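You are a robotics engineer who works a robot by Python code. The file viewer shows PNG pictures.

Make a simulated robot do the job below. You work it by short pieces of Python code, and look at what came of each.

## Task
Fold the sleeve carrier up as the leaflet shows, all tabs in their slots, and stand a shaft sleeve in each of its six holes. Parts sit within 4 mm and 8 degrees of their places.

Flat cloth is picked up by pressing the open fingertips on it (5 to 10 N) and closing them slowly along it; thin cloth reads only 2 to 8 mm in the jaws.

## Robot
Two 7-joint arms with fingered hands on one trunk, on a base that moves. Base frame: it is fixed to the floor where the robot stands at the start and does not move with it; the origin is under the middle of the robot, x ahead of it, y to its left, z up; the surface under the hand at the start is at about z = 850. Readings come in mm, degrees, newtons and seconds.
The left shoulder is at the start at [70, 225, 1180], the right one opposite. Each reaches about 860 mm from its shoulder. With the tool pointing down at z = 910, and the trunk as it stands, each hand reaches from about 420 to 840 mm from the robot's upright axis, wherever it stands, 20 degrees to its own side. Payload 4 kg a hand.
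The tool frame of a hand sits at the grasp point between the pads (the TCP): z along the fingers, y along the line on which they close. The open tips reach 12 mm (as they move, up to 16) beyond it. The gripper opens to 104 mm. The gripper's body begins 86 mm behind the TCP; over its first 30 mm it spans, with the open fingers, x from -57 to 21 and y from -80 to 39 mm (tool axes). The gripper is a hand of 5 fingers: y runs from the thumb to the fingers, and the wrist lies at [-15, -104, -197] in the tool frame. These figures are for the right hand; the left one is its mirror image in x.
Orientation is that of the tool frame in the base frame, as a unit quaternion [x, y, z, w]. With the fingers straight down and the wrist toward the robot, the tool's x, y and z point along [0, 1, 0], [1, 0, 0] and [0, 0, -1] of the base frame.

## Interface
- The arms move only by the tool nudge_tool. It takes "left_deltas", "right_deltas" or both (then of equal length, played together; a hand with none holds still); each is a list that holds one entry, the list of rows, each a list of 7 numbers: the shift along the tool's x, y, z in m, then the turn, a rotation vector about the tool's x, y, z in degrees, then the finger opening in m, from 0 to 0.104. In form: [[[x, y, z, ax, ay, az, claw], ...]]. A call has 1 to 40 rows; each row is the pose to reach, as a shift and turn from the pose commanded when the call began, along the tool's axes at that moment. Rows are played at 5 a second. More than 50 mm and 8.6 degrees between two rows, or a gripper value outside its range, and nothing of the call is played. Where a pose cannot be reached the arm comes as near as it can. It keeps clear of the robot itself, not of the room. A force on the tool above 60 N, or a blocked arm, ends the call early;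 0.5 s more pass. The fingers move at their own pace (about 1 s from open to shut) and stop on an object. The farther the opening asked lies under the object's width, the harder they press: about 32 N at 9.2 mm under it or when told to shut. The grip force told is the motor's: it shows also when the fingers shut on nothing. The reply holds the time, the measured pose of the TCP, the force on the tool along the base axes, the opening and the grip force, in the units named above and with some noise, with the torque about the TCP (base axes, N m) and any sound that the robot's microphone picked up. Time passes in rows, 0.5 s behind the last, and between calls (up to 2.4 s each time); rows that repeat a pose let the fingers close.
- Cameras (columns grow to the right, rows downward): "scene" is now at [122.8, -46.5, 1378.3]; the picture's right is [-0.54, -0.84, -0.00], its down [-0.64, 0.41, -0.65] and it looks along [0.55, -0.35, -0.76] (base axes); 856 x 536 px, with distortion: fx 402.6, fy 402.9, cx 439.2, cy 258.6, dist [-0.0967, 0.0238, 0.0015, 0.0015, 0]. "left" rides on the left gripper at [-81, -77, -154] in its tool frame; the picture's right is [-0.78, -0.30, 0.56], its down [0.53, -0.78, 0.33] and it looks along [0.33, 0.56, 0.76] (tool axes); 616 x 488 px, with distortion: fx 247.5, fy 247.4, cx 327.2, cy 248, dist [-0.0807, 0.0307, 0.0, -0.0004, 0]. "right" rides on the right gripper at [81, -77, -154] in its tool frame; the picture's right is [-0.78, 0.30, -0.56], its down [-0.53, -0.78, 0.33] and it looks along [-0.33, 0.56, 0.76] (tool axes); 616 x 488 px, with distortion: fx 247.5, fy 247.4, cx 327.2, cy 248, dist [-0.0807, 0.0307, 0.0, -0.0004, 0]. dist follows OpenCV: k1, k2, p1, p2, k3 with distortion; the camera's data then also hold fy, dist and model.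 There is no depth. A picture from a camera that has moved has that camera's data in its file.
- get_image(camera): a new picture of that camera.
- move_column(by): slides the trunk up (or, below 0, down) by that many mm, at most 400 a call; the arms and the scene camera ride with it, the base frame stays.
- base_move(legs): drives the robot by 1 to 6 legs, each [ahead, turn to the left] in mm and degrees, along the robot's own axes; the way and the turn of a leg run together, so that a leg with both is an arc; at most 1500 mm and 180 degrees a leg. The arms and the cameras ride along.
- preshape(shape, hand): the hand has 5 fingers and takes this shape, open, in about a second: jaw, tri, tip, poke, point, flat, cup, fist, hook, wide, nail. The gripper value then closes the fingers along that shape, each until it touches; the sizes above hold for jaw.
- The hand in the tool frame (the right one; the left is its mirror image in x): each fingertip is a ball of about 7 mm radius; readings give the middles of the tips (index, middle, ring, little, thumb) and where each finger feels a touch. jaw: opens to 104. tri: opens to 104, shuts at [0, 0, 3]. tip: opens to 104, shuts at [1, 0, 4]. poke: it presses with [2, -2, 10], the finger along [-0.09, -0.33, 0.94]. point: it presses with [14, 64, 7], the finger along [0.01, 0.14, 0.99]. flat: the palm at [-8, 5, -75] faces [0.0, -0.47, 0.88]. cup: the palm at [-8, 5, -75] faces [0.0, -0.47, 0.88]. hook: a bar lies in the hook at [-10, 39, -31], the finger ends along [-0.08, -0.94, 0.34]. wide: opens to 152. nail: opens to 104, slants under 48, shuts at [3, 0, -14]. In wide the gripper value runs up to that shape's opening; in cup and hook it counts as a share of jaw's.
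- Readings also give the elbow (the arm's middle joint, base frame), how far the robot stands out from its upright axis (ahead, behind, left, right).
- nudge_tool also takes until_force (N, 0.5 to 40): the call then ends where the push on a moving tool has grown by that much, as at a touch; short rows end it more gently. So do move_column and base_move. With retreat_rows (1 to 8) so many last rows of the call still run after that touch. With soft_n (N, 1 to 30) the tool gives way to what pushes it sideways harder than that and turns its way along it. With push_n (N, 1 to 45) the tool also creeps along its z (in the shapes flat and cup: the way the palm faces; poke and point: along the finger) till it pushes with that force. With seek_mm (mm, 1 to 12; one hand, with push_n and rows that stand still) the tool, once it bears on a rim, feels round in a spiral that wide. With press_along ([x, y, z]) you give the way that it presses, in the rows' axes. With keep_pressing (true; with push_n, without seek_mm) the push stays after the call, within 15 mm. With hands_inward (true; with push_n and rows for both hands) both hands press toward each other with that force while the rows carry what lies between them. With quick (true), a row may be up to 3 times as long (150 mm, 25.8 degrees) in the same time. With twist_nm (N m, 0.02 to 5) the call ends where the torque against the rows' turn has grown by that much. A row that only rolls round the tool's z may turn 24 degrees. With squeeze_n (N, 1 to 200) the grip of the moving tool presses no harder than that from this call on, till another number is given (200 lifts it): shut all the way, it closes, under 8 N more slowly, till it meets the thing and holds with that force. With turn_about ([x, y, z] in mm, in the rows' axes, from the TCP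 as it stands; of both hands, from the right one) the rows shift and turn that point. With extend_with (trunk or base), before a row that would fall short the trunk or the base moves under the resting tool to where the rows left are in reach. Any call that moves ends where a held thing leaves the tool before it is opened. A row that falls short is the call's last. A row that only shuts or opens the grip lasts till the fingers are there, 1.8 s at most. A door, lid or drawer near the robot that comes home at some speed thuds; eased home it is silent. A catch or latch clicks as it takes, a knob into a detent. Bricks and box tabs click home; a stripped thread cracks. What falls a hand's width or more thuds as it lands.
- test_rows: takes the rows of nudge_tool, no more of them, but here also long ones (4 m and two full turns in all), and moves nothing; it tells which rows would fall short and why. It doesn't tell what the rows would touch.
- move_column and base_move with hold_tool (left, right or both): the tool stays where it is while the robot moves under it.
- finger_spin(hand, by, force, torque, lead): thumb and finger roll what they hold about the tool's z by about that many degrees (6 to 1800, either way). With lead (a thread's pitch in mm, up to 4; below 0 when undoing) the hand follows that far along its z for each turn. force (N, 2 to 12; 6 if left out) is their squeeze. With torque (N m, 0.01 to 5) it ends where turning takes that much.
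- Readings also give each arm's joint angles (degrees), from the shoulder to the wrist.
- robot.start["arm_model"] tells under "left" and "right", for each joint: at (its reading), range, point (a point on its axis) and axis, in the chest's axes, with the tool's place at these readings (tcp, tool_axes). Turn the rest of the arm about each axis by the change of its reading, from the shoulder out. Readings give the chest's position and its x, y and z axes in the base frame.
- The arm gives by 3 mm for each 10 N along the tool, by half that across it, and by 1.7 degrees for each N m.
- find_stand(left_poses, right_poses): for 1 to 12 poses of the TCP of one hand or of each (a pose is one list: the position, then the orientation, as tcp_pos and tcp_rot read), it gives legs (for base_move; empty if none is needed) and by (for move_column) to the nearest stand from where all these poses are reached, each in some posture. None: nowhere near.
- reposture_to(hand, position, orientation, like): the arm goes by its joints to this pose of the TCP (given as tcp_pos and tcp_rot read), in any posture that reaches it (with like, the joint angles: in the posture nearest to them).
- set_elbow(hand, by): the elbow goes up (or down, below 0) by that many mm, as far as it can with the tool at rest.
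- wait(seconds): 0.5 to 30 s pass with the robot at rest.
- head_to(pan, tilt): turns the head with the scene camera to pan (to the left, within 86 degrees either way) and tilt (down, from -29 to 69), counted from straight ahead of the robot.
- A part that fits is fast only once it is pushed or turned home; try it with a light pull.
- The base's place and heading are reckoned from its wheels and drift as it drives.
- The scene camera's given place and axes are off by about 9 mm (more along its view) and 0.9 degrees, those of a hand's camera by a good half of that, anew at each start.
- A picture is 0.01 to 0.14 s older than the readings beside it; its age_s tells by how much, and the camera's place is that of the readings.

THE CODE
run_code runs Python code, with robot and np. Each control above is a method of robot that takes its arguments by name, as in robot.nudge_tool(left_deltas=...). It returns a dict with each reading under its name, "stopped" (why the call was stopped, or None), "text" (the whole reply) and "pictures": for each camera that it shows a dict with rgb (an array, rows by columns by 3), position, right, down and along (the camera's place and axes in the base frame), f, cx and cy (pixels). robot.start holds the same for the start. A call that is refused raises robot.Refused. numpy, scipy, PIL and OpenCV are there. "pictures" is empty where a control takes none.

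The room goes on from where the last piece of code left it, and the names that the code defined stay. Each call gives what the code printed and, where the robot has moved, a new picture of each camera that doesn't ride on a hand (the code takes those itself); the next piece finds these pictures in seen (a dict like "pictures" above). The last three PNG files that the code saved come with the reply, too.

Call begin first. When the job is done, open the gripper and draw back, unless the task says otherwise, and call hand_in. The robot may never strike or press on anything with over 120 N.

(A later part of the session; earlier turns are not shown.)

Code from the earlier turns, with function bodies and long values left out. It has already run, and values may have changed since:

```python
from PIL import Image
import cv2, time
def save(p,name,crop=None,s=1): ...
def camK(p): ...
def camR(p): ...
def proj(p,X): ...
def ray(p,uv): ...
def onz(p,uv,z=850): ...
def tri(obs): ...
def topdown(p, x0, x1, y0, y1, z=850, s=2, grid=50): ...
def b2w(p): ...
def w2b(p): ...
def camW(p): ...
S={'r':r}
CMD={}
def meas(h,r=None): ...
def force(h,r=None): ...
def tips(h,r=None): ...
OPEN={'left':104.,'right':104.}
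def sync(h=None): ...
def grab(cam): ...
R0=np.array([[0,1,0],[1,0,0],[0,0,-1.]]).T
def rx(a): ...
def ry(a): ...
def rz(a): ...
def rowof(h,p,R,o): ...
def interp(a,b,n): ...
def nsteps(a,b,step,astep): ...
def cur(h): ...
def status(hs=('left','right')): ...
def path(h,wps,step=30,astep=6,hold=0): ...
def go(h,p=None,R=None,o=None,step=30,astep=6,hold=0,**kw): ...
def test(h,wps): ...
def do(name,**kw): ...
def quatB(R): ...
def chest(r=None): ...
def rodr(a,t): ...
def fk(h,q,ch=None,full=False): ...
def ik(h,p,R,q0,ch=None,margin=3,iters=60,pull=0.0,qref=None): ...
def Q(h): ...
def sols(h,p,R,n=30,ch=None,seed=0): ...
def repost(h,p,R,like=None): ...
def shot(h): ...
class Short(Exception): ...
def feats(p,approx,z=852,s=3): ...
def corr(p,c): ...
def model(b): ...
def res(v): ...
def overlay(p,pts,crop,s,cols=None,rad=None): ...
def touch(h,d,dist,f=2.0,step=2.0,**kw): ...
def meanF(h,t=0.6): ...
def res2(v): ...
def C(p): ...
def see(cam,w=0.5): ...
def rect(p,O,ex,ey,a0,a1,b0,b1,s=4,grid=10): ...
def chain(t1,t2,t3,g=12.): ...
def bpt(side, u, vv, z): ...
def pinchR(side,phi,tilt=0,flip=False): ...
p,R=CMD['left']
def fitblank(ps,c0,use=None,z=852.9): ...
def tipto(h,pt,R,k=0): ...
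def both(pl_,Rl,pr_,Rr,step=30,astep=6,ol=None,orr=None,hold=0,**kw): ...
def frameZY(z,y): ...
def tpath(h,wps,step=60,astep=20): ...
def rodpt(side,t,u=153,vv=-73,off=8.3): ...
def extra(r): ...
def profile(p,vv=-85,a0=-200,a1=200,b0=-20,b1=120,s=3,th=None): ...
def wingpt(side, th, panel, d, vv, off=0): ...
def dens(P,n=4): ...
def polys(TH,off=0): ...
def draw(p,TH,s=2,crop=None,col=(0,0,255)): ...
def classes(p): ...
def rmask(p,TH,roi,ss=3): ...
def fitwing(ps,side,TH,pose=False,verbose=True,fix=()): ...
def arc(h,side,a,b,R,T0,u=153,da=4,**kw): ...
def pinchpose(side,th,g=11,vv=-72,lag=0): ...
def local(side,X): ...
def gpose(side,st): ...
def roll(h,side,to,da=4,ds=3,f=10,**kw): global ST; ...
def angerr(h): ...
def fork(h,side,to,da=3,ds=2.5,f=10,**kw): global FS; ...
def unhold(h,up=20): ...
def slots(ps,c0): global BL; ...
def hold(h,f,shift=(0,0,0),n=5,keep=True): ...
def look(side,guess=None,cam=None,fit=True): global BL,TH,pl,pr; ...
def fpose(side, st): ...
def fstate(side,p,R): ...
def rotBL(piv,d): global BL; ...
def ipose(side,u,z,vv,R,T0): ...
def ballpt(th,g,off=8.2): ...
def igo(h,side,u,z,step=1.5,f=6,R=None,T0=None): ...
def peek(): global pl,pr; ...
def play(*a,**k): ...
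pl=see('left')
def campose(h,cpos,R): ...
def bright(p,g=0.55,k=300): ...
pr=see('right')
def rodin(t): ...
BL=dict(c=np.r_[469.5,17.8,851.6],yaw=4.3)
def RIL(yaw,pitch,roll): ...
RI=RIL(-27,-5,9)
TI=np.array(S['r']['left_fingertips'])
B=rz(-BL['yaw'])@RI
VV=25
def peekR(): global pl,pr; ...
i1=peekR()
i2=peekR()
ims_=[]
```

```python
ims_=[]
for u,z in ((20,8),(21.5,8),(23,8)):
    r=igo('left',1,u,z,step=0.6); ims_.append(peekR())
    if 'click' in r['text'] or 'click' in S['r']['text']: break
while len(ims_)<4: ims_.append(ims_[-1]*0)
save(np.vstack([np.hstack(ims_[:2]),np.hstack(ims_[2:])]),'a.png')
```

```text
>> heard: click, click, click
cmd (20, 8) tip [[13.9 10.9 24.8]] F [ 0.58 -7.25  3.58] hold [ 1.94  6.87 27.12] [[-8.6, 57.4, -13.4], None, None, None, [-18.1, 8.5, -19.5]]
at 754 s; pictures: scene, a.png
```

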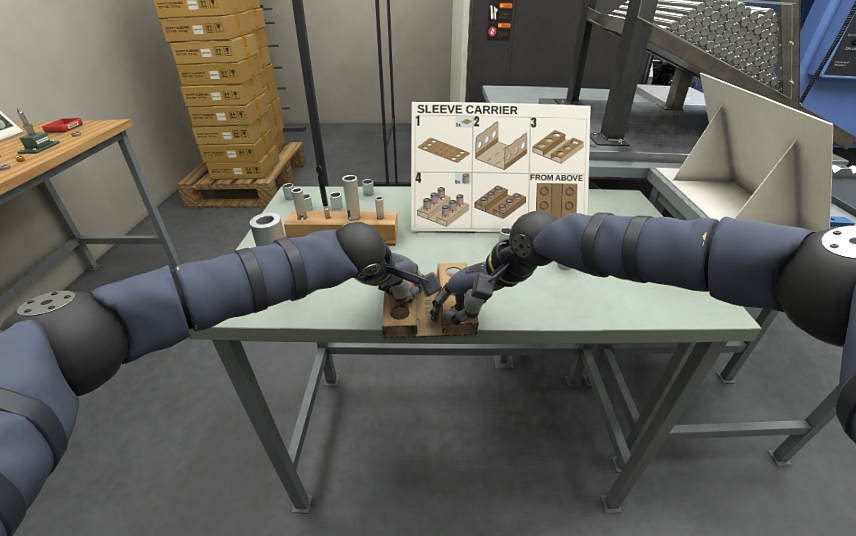

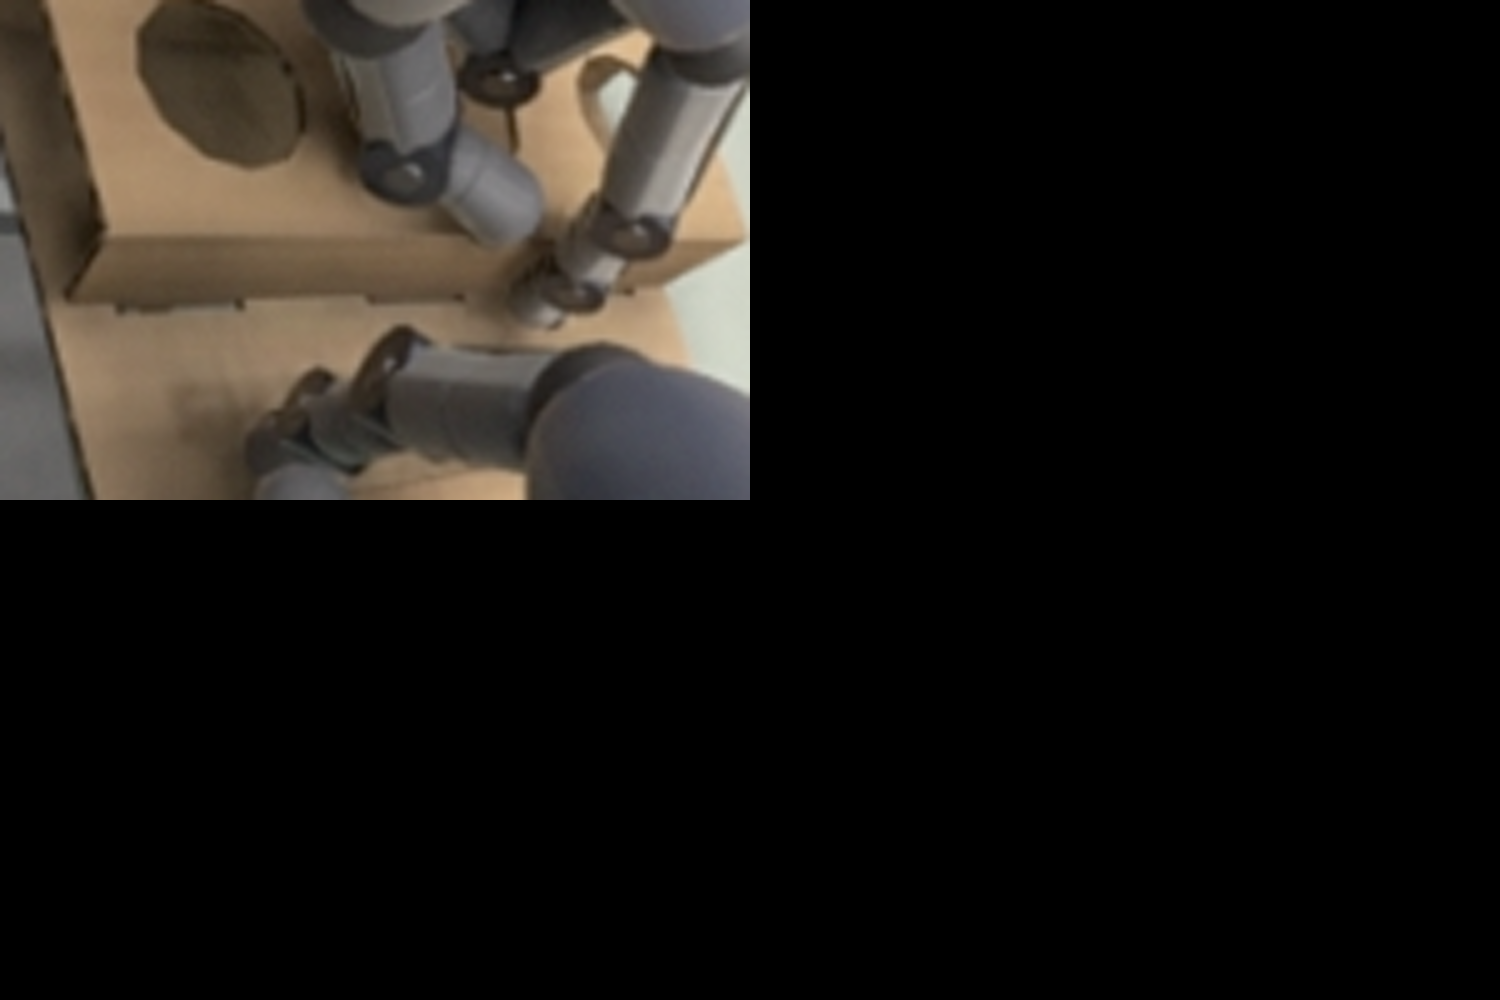

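```python
igo('left',1,14,4,step=1)
igo('left',1,9,16,step=1.5)
go('left',ipose(1,10,80,VV,RI,TI[0]),RI,step=8,quiet=True)
go('left',(340,190,1010),rz(-30)@ry(-10)@R0,quiet=True); do('wait',seconds=0.5); sync('left')
hold('right',16,(2,7,0),n=7,keep=False)
hold('right',7,(1.5,3,0),n=7,keep=False)
hold('right',1.5,(1,1,0),n=8,keep=False)
sync('right'); go('right',CMD['right'][0]+[0,2,14],step=2,quiet=True); do('wait',seconds=0.5); sync('right'); print(local(-1,tips('right')[0]))
go('right',CMD['right'][0]+[0,0,50],step=10,quiet=True)
TH={-1:[87,93,87],1:[89,91,89]}
pr=see('right'); save(draw(pr,TH,2),'a.png')
```

```text
>> stopped in row 8 (left hand): the force on the tool changed by as much as was asked; the commanded pose now lies on the row's line, as far along as the tool got
STOPPED stopped in row 8 (left hand): the force on the tool changed by as much as was asked; the commanded pose now lies on the row's line, as far along as the tool got
cmd (14, 4) tip [[13.3 10.8 24.9]] F [ 0.23 -1.26  2.06] hold [ 1.47  5.37 27.5 ] [[-8.0, 55.8, -13.2], None, None, None, [-17.7, 9.4, -18.9]]
cmd (9, 16) tip [[ 8.9 15.2 24.4]] F [-0.44 -0.    0.01] hold [ 0.32  4.57 27.56] None
hold right [ 1.28  1.56 17.11] tip [[-10.7   7.3 -50.9]]
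hold right [-0.72 -2.02  7.15] tip [[ -9.7   7.7 -51. ]]
hold right [0.15 0.71 1.57] tip [[ -7.6   7.6 -48.5]]
[[  5.42  21.95 -48.5 ]]
at 776 s; pictures: scene, a.png
```

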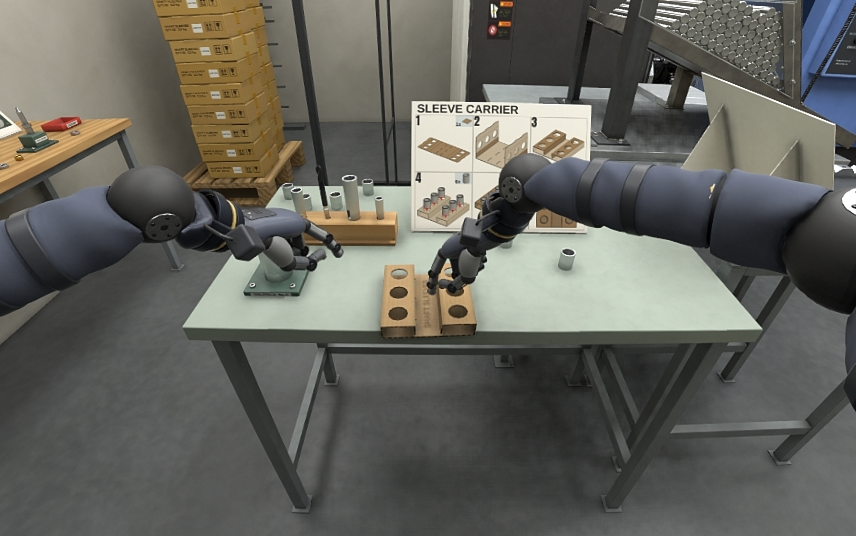

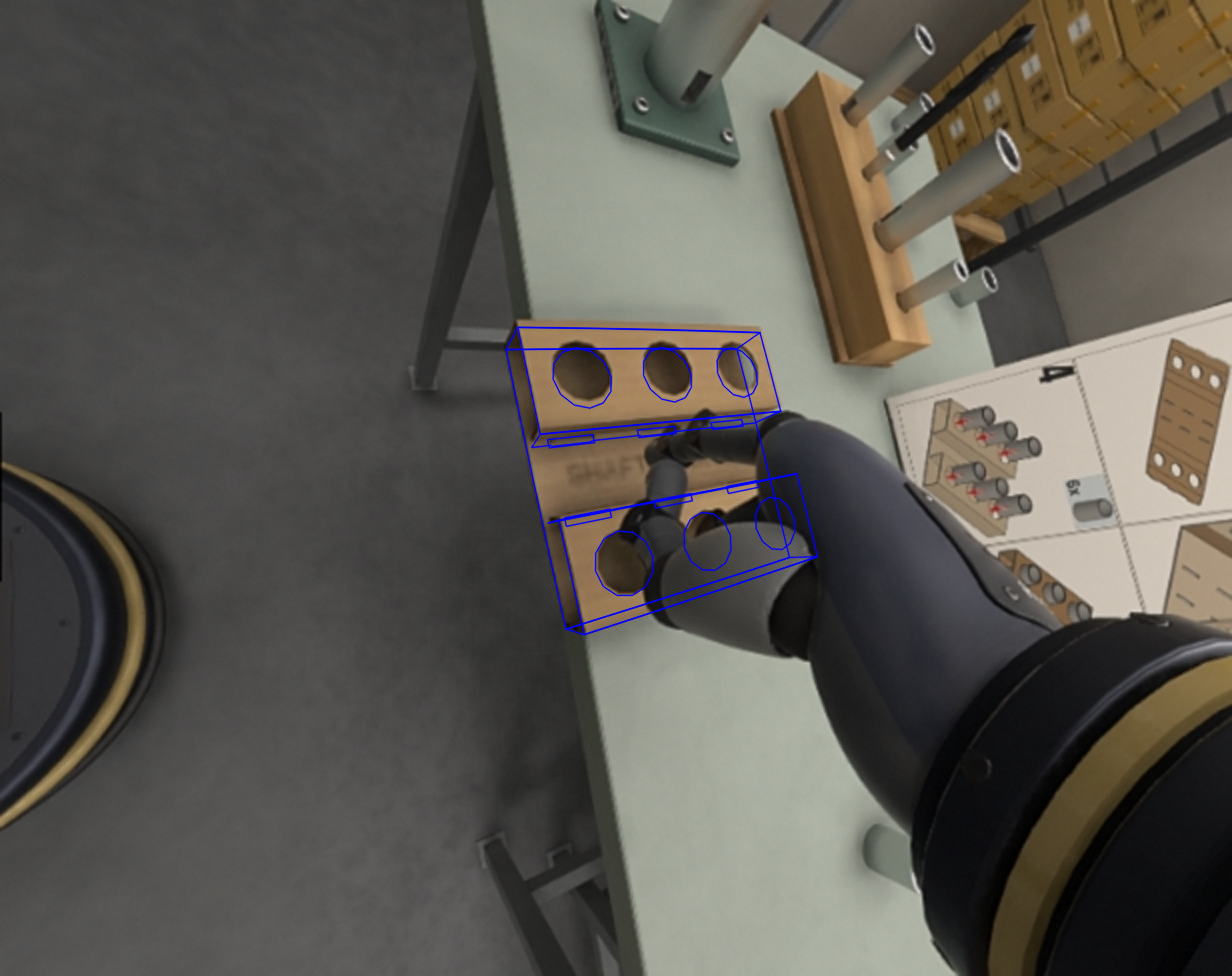

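```python
status()
p=see('scene'); save(p,'sc',s=1.5)
import inspect
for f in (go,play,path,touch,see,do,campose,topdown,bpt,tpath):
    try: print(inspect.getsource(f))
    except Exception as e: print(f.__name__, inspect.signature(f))
```

```text
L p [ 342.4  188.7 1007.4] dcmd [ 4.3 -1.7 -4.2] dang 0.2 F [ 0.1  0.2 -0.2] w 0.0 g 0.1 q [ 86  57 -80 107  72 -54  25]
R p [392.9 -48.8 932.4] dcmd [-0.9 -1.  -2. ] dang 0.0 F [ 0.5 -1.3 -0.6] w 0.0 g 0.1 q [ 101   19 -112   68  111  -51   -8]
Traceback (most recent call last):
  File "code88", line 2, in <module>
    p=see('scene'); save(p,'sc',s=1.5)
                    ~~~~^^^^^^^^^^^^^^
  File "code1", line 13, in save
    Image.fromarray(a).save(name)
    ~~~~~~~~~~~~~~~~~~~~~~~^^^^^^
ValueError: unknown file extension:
at 776 s; pictures: scene
```

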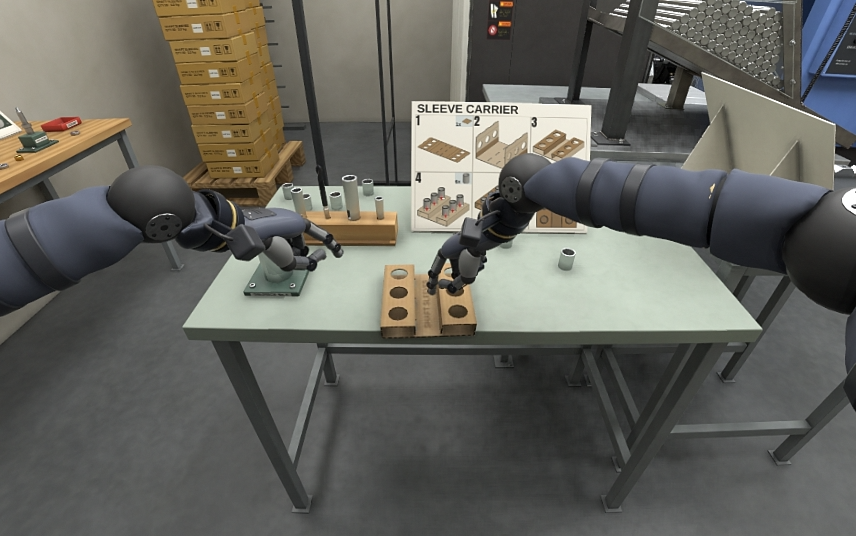

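```python
import inspect
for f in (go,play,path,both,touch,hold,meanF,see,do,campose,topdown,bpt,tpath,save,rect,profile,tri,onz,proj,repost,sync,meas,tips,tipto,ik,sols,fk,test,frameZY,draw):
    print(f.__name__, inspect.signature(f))
save(p,'sc.png',crop=(240,90,620,350),s=4)
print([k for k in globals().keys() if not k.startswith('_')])
```

```text
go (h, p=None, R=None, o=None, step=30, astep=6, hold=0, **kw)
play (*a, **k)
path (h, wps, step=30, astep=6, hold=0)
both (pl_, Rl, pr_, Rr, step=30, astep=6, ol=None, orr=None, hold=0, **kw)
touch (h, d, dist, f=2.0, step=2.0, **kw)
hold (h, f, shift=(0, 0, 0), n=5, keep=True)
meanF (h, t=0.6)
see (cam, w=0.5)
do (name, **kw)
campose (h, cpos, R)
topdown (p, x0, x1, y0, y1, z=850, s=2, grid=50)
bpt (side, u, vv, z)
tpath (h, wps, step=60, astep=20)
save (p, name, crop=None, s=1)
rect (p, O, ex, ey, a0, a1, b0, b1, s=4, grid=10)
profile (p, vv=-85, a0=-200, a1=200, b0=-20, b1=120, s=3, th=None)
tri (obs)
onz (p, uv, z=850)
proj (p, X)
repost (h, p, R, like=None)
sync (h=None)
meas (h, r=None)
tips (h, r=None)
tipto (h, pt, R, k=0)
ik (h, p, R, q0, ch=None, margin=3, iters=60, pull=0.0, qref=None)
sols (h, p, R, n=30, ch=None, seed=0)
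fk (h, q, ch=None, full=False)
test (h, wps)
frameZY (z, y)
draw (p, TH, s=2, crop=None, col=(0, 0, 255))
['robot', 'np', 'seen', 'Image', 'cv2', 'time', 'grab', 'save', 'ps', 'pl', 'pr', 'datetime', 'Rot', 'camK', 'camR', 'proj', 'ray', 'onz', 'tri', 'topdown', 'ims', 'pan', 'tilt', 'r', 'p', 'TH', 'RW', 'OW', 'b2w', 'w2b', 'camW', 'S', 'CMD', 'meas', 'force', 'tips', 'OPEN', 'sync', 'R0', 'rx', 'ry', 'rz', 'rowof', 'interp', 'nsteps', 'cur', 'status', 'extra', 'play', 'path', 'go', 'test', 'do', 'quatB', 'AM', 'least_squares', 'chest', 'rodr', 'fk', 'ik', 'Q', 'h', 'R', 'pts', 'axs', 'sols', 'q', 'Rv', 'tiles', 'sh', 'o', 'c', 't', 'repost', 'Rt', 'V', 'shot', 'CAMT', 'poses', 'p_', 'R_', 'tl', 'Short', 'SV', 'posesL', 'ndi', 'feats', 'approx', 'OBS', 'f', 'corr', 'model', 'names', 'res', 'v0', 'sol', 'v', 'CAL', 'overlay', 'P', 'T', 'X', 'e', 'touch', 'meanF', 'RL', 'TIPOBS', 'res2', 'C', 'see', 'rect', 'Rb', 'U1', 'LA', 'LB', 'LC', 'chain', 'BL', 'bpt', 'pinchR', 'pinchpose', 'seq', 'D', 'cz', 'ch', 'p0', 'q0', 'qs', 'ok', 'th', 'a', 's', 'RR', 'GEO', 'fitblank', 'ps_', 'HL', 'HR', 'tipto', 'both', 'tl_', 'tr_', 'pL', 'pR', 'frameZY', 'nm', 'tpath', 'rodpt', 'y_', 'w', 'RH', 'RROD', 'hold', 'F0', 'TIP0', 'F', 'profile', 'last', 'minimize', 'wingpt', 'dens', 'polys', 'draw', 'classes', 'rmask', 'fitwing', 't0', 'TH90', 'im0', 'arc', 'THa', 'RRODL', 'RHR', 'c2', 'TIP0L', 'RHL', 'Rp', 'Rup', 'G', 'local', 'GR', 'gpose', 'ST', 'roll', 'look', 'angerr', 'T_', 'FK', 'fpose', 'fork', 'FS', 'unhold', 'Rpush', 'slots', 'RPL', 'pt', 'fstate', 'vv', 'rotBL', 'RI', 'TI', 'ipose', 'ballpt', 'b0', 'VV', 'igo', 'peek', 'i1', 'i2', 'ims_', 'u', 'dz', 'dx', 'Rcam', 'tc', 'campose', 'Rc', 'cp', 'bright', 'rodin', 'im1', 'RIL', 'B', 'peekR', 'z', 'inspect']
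at 776 s; pictures: sc.png
```

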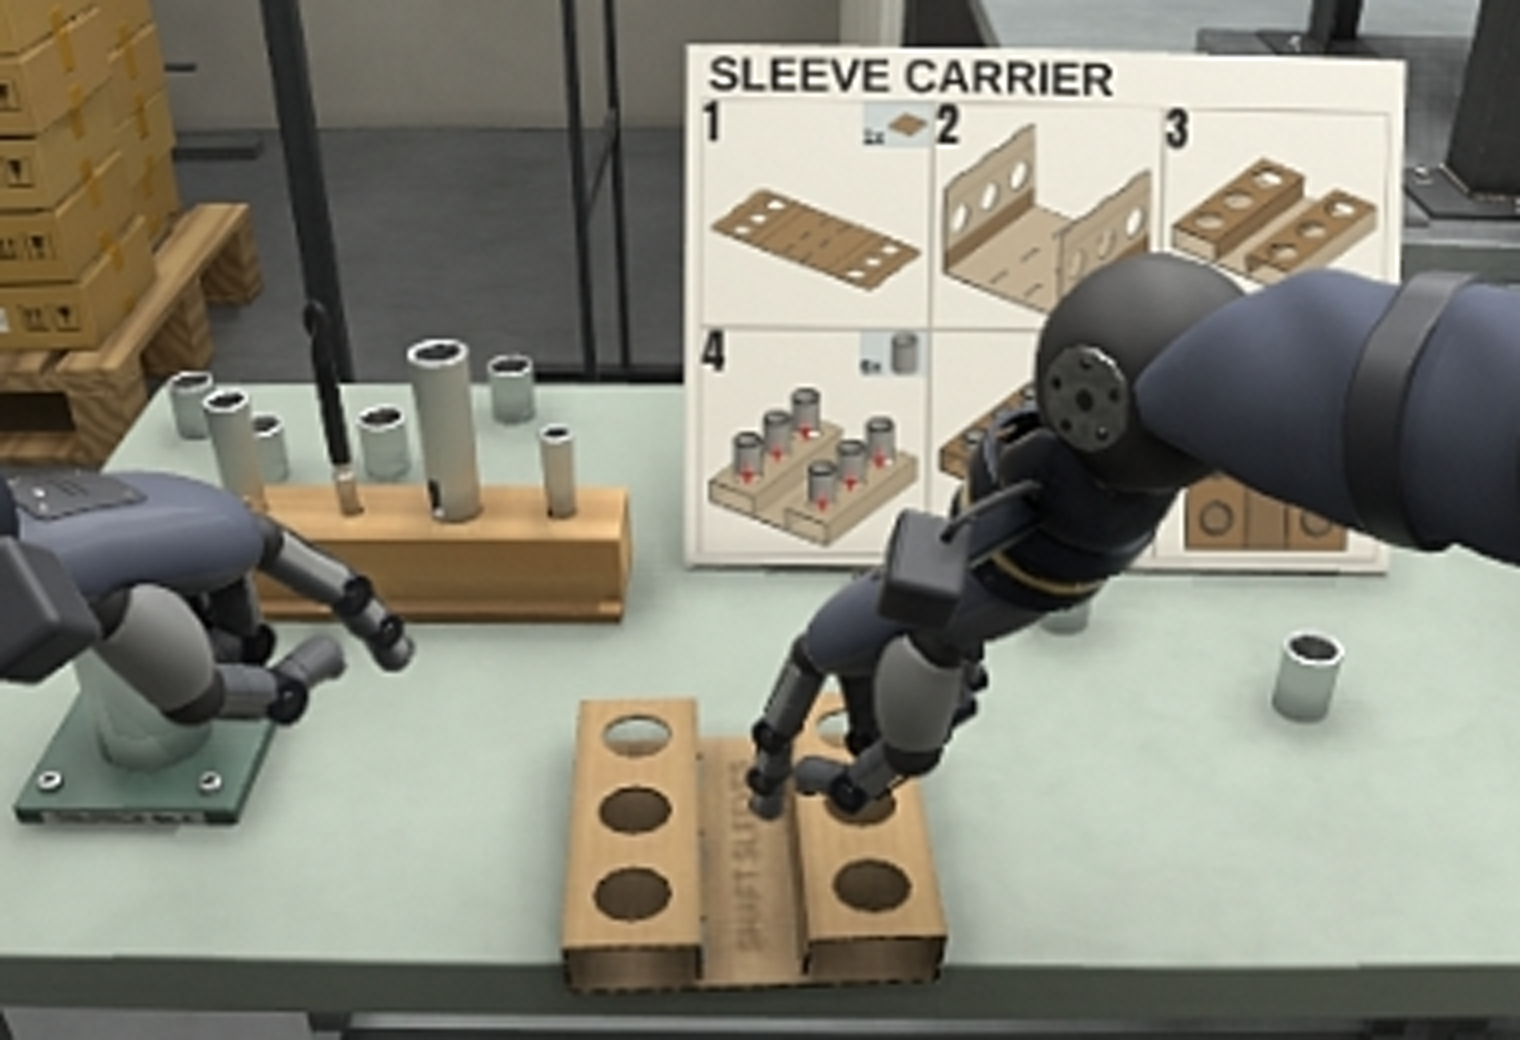

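```python
Rc=frameZY((1,0.05,-0.3),(0,0,1))
print(BL, CMD['right'])
for side in (1,-1):
    pc=campose('right',bpt(side,45,-275,14),Rc); print(side,pc,bpt(side,45,-275,14))
pc=campose('right',bpt(1,45,-275,14),Rc)
print(tpath('right',[(CMD['right'][0]+[-60,0,60],CMD['right'][1]),(pc+[-30,0,60],Rc),(pc,Rc)]))
print(S['r']['text'])
```

```text
{'c': array([469.5,  17.8, 851.6]), 'yaw': 4.3} (array([393.81, -47.74, 934.4 ]), array([[-0.79,  0.61, -0.11],
       [ 0.62,  0.77, -0.14],
       [ 0.  , -0.18, -0.98]]))
1 [365.35 -30.37 895.16] [191.9   42.05 865.6 ]
-1 [ 372.1  -120.12  895.16] [198.65 -47.69 865.6 ]
every row is in reach
time: 776.4
left_tcp_pos: [241.4, -108.5, 1007.5]
left_tcp_rot: [0.913, 0.398, 0.037, 0.079]
left_contact_force: [0.0, -0.3, 0.1]
left_mean force: [0.33, -0.35, -0.01]
left_ft_torque: [-0.01, -0.02, 0.02]
left_gripper_width: 0.0
left_grip_force: 0.1
left_shape: point
left_fingertips: [[-14.6, 63.1, -0.1], [10.6, -7.3, -56.7], [24.6, -10.0, -62.2], [37.4, -10.4, -66.4], [-16.7, 31.7, -27.0]]
left_joint angles: [86.4, 57.0, -79.7, 107.3, 71.8, -53.9, 25.2]
left_elbow: [-5.6, 260.1, 1143.1]
right_tcp_pos: [236.4, -351.1, 932.3]
right_tcp_rot: [0.432, 0.898, -0.081, -0.041]
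right_contact_force: [1.0, -1.0, -0.6]
right_mean force: [-0.2, 0.0, 0.07]
right_ft_torque: [0.0, -0.02, 0.02]
right_gripper_width: 0.0
right_grip_force: 0.0
right_shape: point
right_fingertips: [[13.1, 62.5, -0.4], [-9.3, -7.4, -56.5], [-24.5, -9.0, -62.4], [-37.6, -9.1, -67.5], [17.5, 31.1, -26.4]]
right_joint angles: [101.2, 18.9, -112.0, 68.0, 111.1, -51.0, -8.3]
right_elbow: [-74.6, -552.0, 1207.7]
trunk travel left (down, up): [-646.0, 294.0]
robot x, y, heading: [-374.2, -158.4, -12.9]
stands out: [714.0, 270.0, 563.0, 394.0]
chest position: [-375.8, -157.6, 1152.1]
chest axes: [[0.9743, -0.2253, -0.0002], [0.2253, 0.9743, -0.0001], [0.0002, 0.0, 1.0]]
head pan, tilt: [0.0, 35.9]
at 776 s; pictures: scene
```

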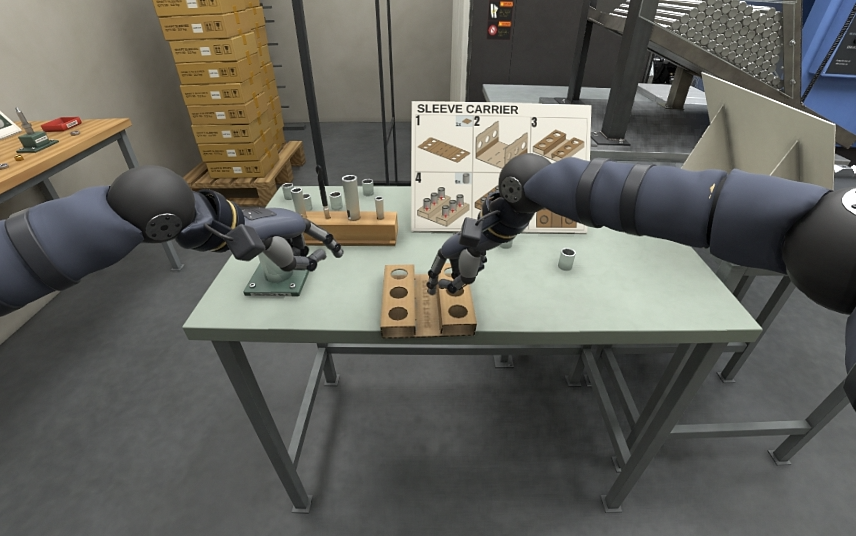

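```python
sync()
pc=campose('right',bpt(1,45,-275,14),Rc)
play(right=path('right',[(CMD['right'][0]+[-60,0,60],CMD['right'][1]),(pc+[-40,0,60],Rc),(pc+[-25,0,0],Rc)]))
status()
go('right',pc+[-5,0,0],Rc)
p=see('right'); save(p,'r.png',s=2)
im=profile(bright(p),a0=-100,a1=10,b0=-15,b1=45,s=12)
print(type(im))
Image.fromarray(im).save('prof.png') if isinstance(im,np.ndarray) else None
```

```text
R p [342.1 -31.  896. ] dcmd [ 1.8 -0.6  0.8] dang 0.2 F [-0.5  0.3 -0.6] w 0.0 g 0.0 q [  63   22 -113   97  -53  -95  116]
L p [ 342.4  188.6 1007.3] dcmd [ 0.  -0.1 -0.2] dang 0.0 F [ 0.2 -0.3  0.8] w 0.0 g 0.0 q [ 87  57 -80 107  72 -54  25]
R p [342.1 -31.  896. ] dcmd [ 1.8 -0.6  0.8] dang 0.2 F [-0.5  0.3 -0.6] w 0.0 g 0.0 q [  63   22 -113   97  -53  -95  116]
R p [361.4 -31.1 895.6] dcmd [ 1.  -0.7  0.4] dang 0.3 F [-1.2  0.6 -0.1] w 0.0 g 0.1 q [  64   21 -113   93  -51  -93  119]
<class 'numpy.ndarray'>
at 782 s; pictures: scene, r.png, prof.png
```

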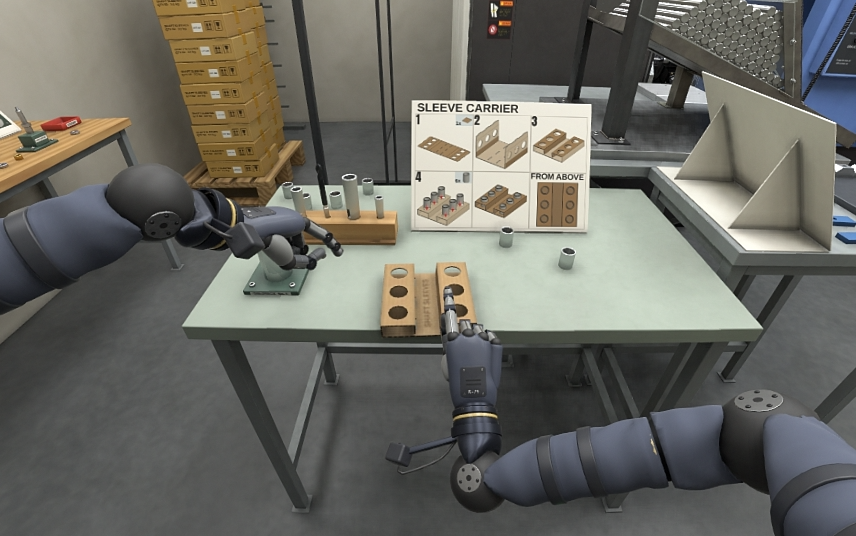

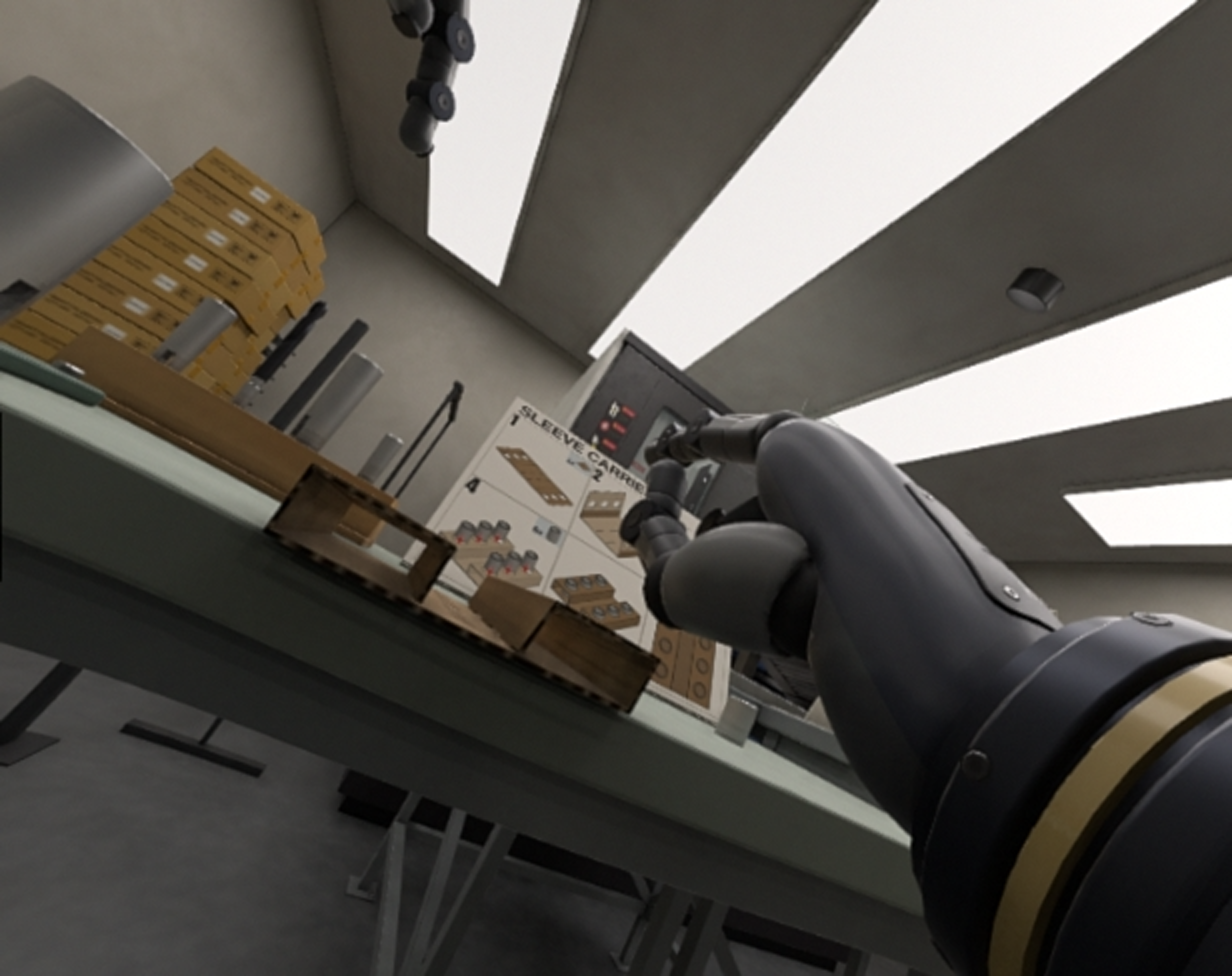

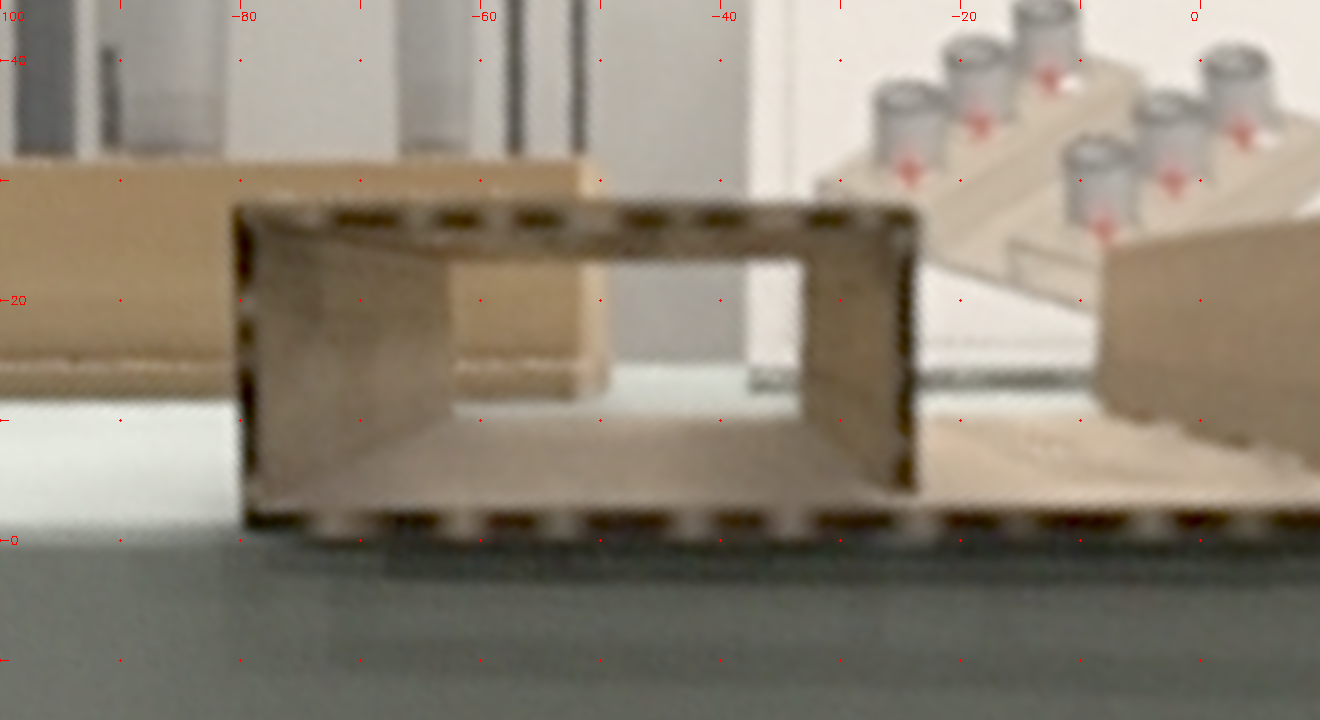

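```python
pc=campose('right',bpt(-1,48,-275,14),Rc)
go('right',pc+[-5,0,0],Rc)
p=see('right')
im=profile(bright(p),a0=-10,a1=100,b0=-15,b1=45,s=12)
Image.fromarray(im).save('prof.png')
```

```text
R p [ 367.9 -124.   895.1] dcmd [ 0.6 -0.8 -0.1] dang 0.3 F [0.6 0.2 1.5] w 0.0 g 0.1 q [  67   34 -116   98  -55  -89  126]
at 784 s; pictures: scene, prof.png
```

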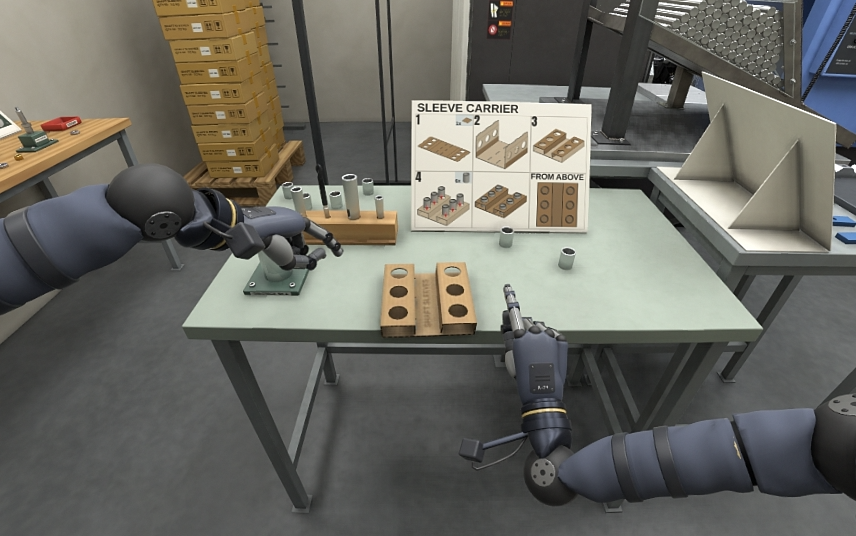

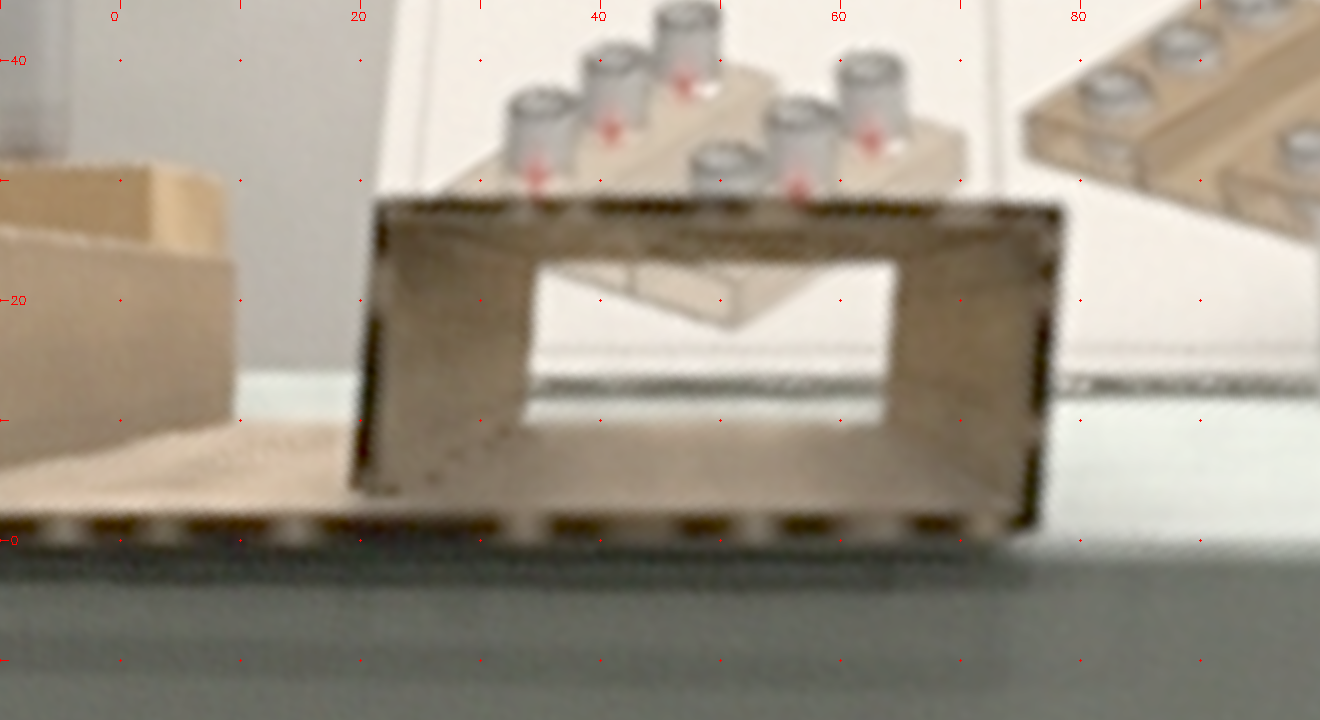

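```python
go('right',CMD['right'][0]+[-50,0,70],Rc)
do('preshape',shape='tip',hand='right'); OPEN['right']=104
print(S['r']['right_fingertips'])
for t in (10,25,40):
    Rq=frameZY((np.sin(np.radians(t)),0,-np.cos(np.radians(t))),(0,1,0))
    for P_ in ((360,15,868),(440,10,868)):
        ss=sols('right',np.array(P_,float),Rq,n=12)
        print(t,P_,[np.round(s_[0] if isinstance(s_,tuple) else s_).astype(int).tolist() for s_ in ss][:4])
```

```text
R p [ 319.2 -123.4  966.3] dcmd [ 1.9 -0.3  1.1] dang 0.3 F [0.4 0.4 0.6] w 0.0 g 0.0 q [  72   41 -115  118  -53  -93  115]
[[1.3, 58.1, 2.1], [-8.8, -4.7, -48.1], [-24.4, -8.9, -58.1], [-35.9, -9.3, -62.9], [2.1, -51.3, 3.0]]
10 (360, 15, 868) [[46, -6, -16, 72, 40, -94, -65], [69, 18, -69, 72, -94, 63, 132], [50, 2, -30, 72, -127, 87, 122], [62, 15, -57, 72, 76, -70, -50]]
10 (440, 10, 868) [[63, -13, 0, 38, 29, -85, -81], [75, 5, -68, 38, -86, 65, 110], [64, -6, -19, 38, -133, 81, 105], [70, 2, -50, 38, 77, -71, -70]]
25 (360, 15, 868) [[40, 1, -26, 86, 41, -82, -64], [60, 22, -63, 86, -114, 58, 135], [38, -2, -21, 86, -143, 85, 113], [55, 19, -56, 86, 61, -63, -47]]
25 (440, 10, 868) [[51, -5, -18, 61, 39, -77, -77], [69, 14, -68, 61, -100, 53, 119], [51, -6, -16, 61, -142, 78, 102], [62, 11, -53, 61, 68, -61, -64]]
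40 (360, 15, 868) [[34, 6, -31, 96, 35, -69, -65], [49, 22, -56, 96, -135, 54, 134], [27, -9, -15, 96, -155, 78, 99], [55, 25, -65, 96, 48, -49, -40]]
40 (440, 10, 868) [[43, 1, -26, 75, 40, -64, -77], [60, 18, -62, 75, -120, 45, 123], [40, -9, -11, 75, -151, 71, 93], [55, 16, -54, 75, 56, -50, -61]]
at 787 s; pictures: scene
```

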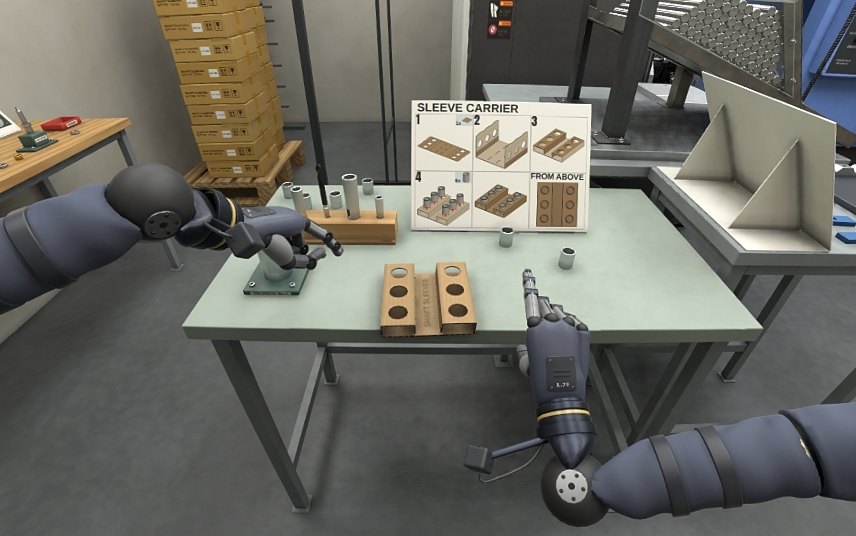

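```python
Rq=frameZY((np.sin(np.radians(20)),0,-np.cos(np.radians(20))),(0,1,0))
wp=[(np.array([330,-60,960.]),frameZY((1,0,-0.8),(0.3,1,0.4))),(np.array([345,8,920.]),Rq)]
print(tpath('right',wp))
play(right=path('right',wp))
go('right',o=90,hold=2)
print(tips('right'))
p=see('right'); save(p,'r.png',s=2)
```

```text
every row is in reach
R p [344.9   7.8 920.1] dcmd [-0.1 -0.2  0.1] dang 0.5 F [-0.7 -0.1  0.6] w 96.4 g 0.1 q [ 121    8 -146   88   10   16   80]
R p [345.3   7.5 920.2] dcmd [ 0.3 -0.5  0.2] dang 0.3 F [1.1 0.3 0.7] w 92.1 g 0.0 q [ 121    8 -147   88   10   16   80]
[[346.15  59.36 916.7 ]
 [337.68   2.87 966.88]
 [349.9    0.61 980.13]
 [357.79   0.14 990.96]
 [347.6  -45.64 917.8 ]]
at 796 s; pictures: scene, r.png
```

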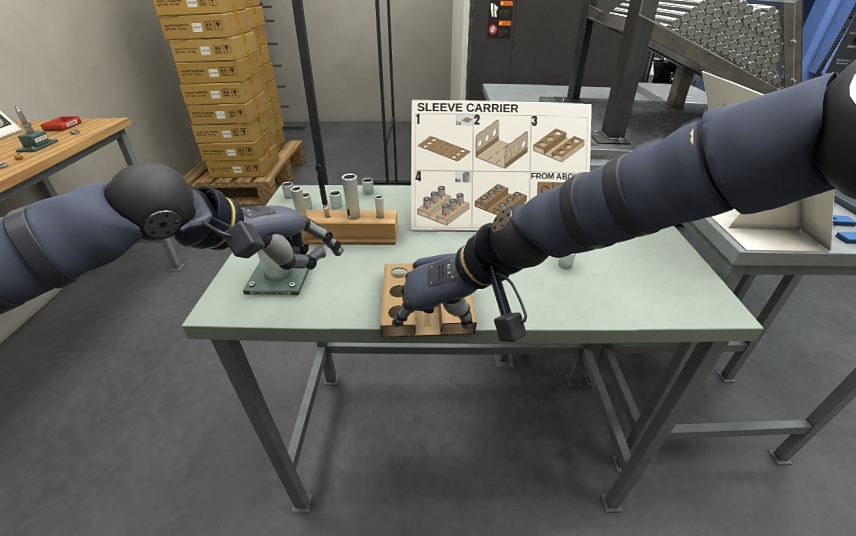

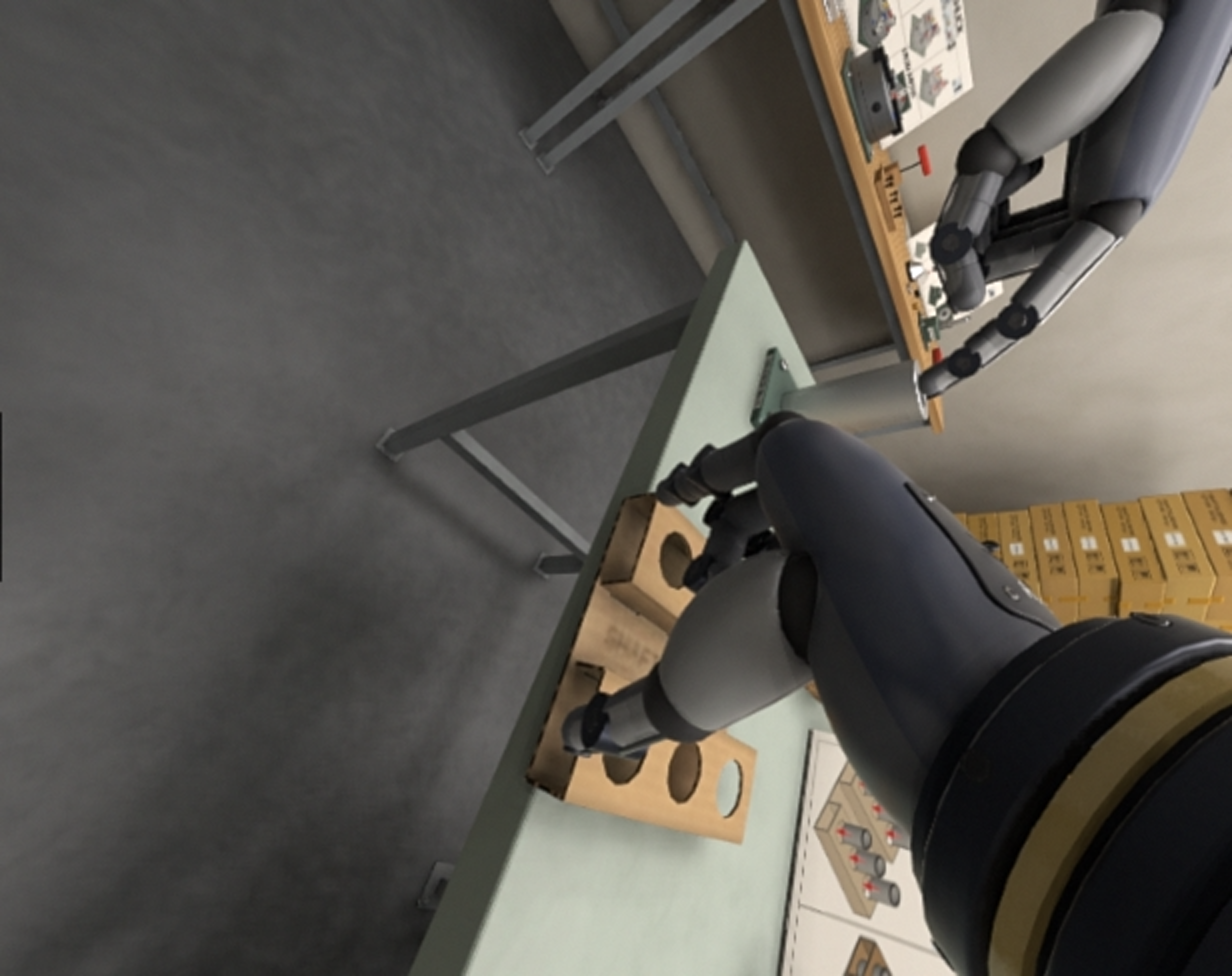

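```python
wp=[(np.array([355,11,873.]),Rq),(np.array([432,11,873.]),Rq)]
print(tpath('right',wp))
go('right',wp[0][0],Rq)
print(tips('right')[[0,4]])
r=go('right',[400,11,873],Rq,step=4,until_force=5)
p=see('right'); save(p,'r.png',s=2)
```

```text
every row is in reach
R p [356.4  11.4 872.6] dcmd [ 1.4  0.4 -0.4] dang 0.3 F [ 0.  -0.1 -0.2] w 92.0 g 0.0 q [ 112    9 -143   83    0   14   84]
[[357.24  63.3  869.1 ]
 [358.69 -41.7  870.2 ]]
R p [400.9  10.6 873.2] dcmd [ 0.9 -0.4  0.2] dang 0.3 F [0.1 0.8 0. ] w 92.8 g 13.6 q [ 103   12 -132   70  -28   24  102]
at 800 s; pictures: scene, r.png
```

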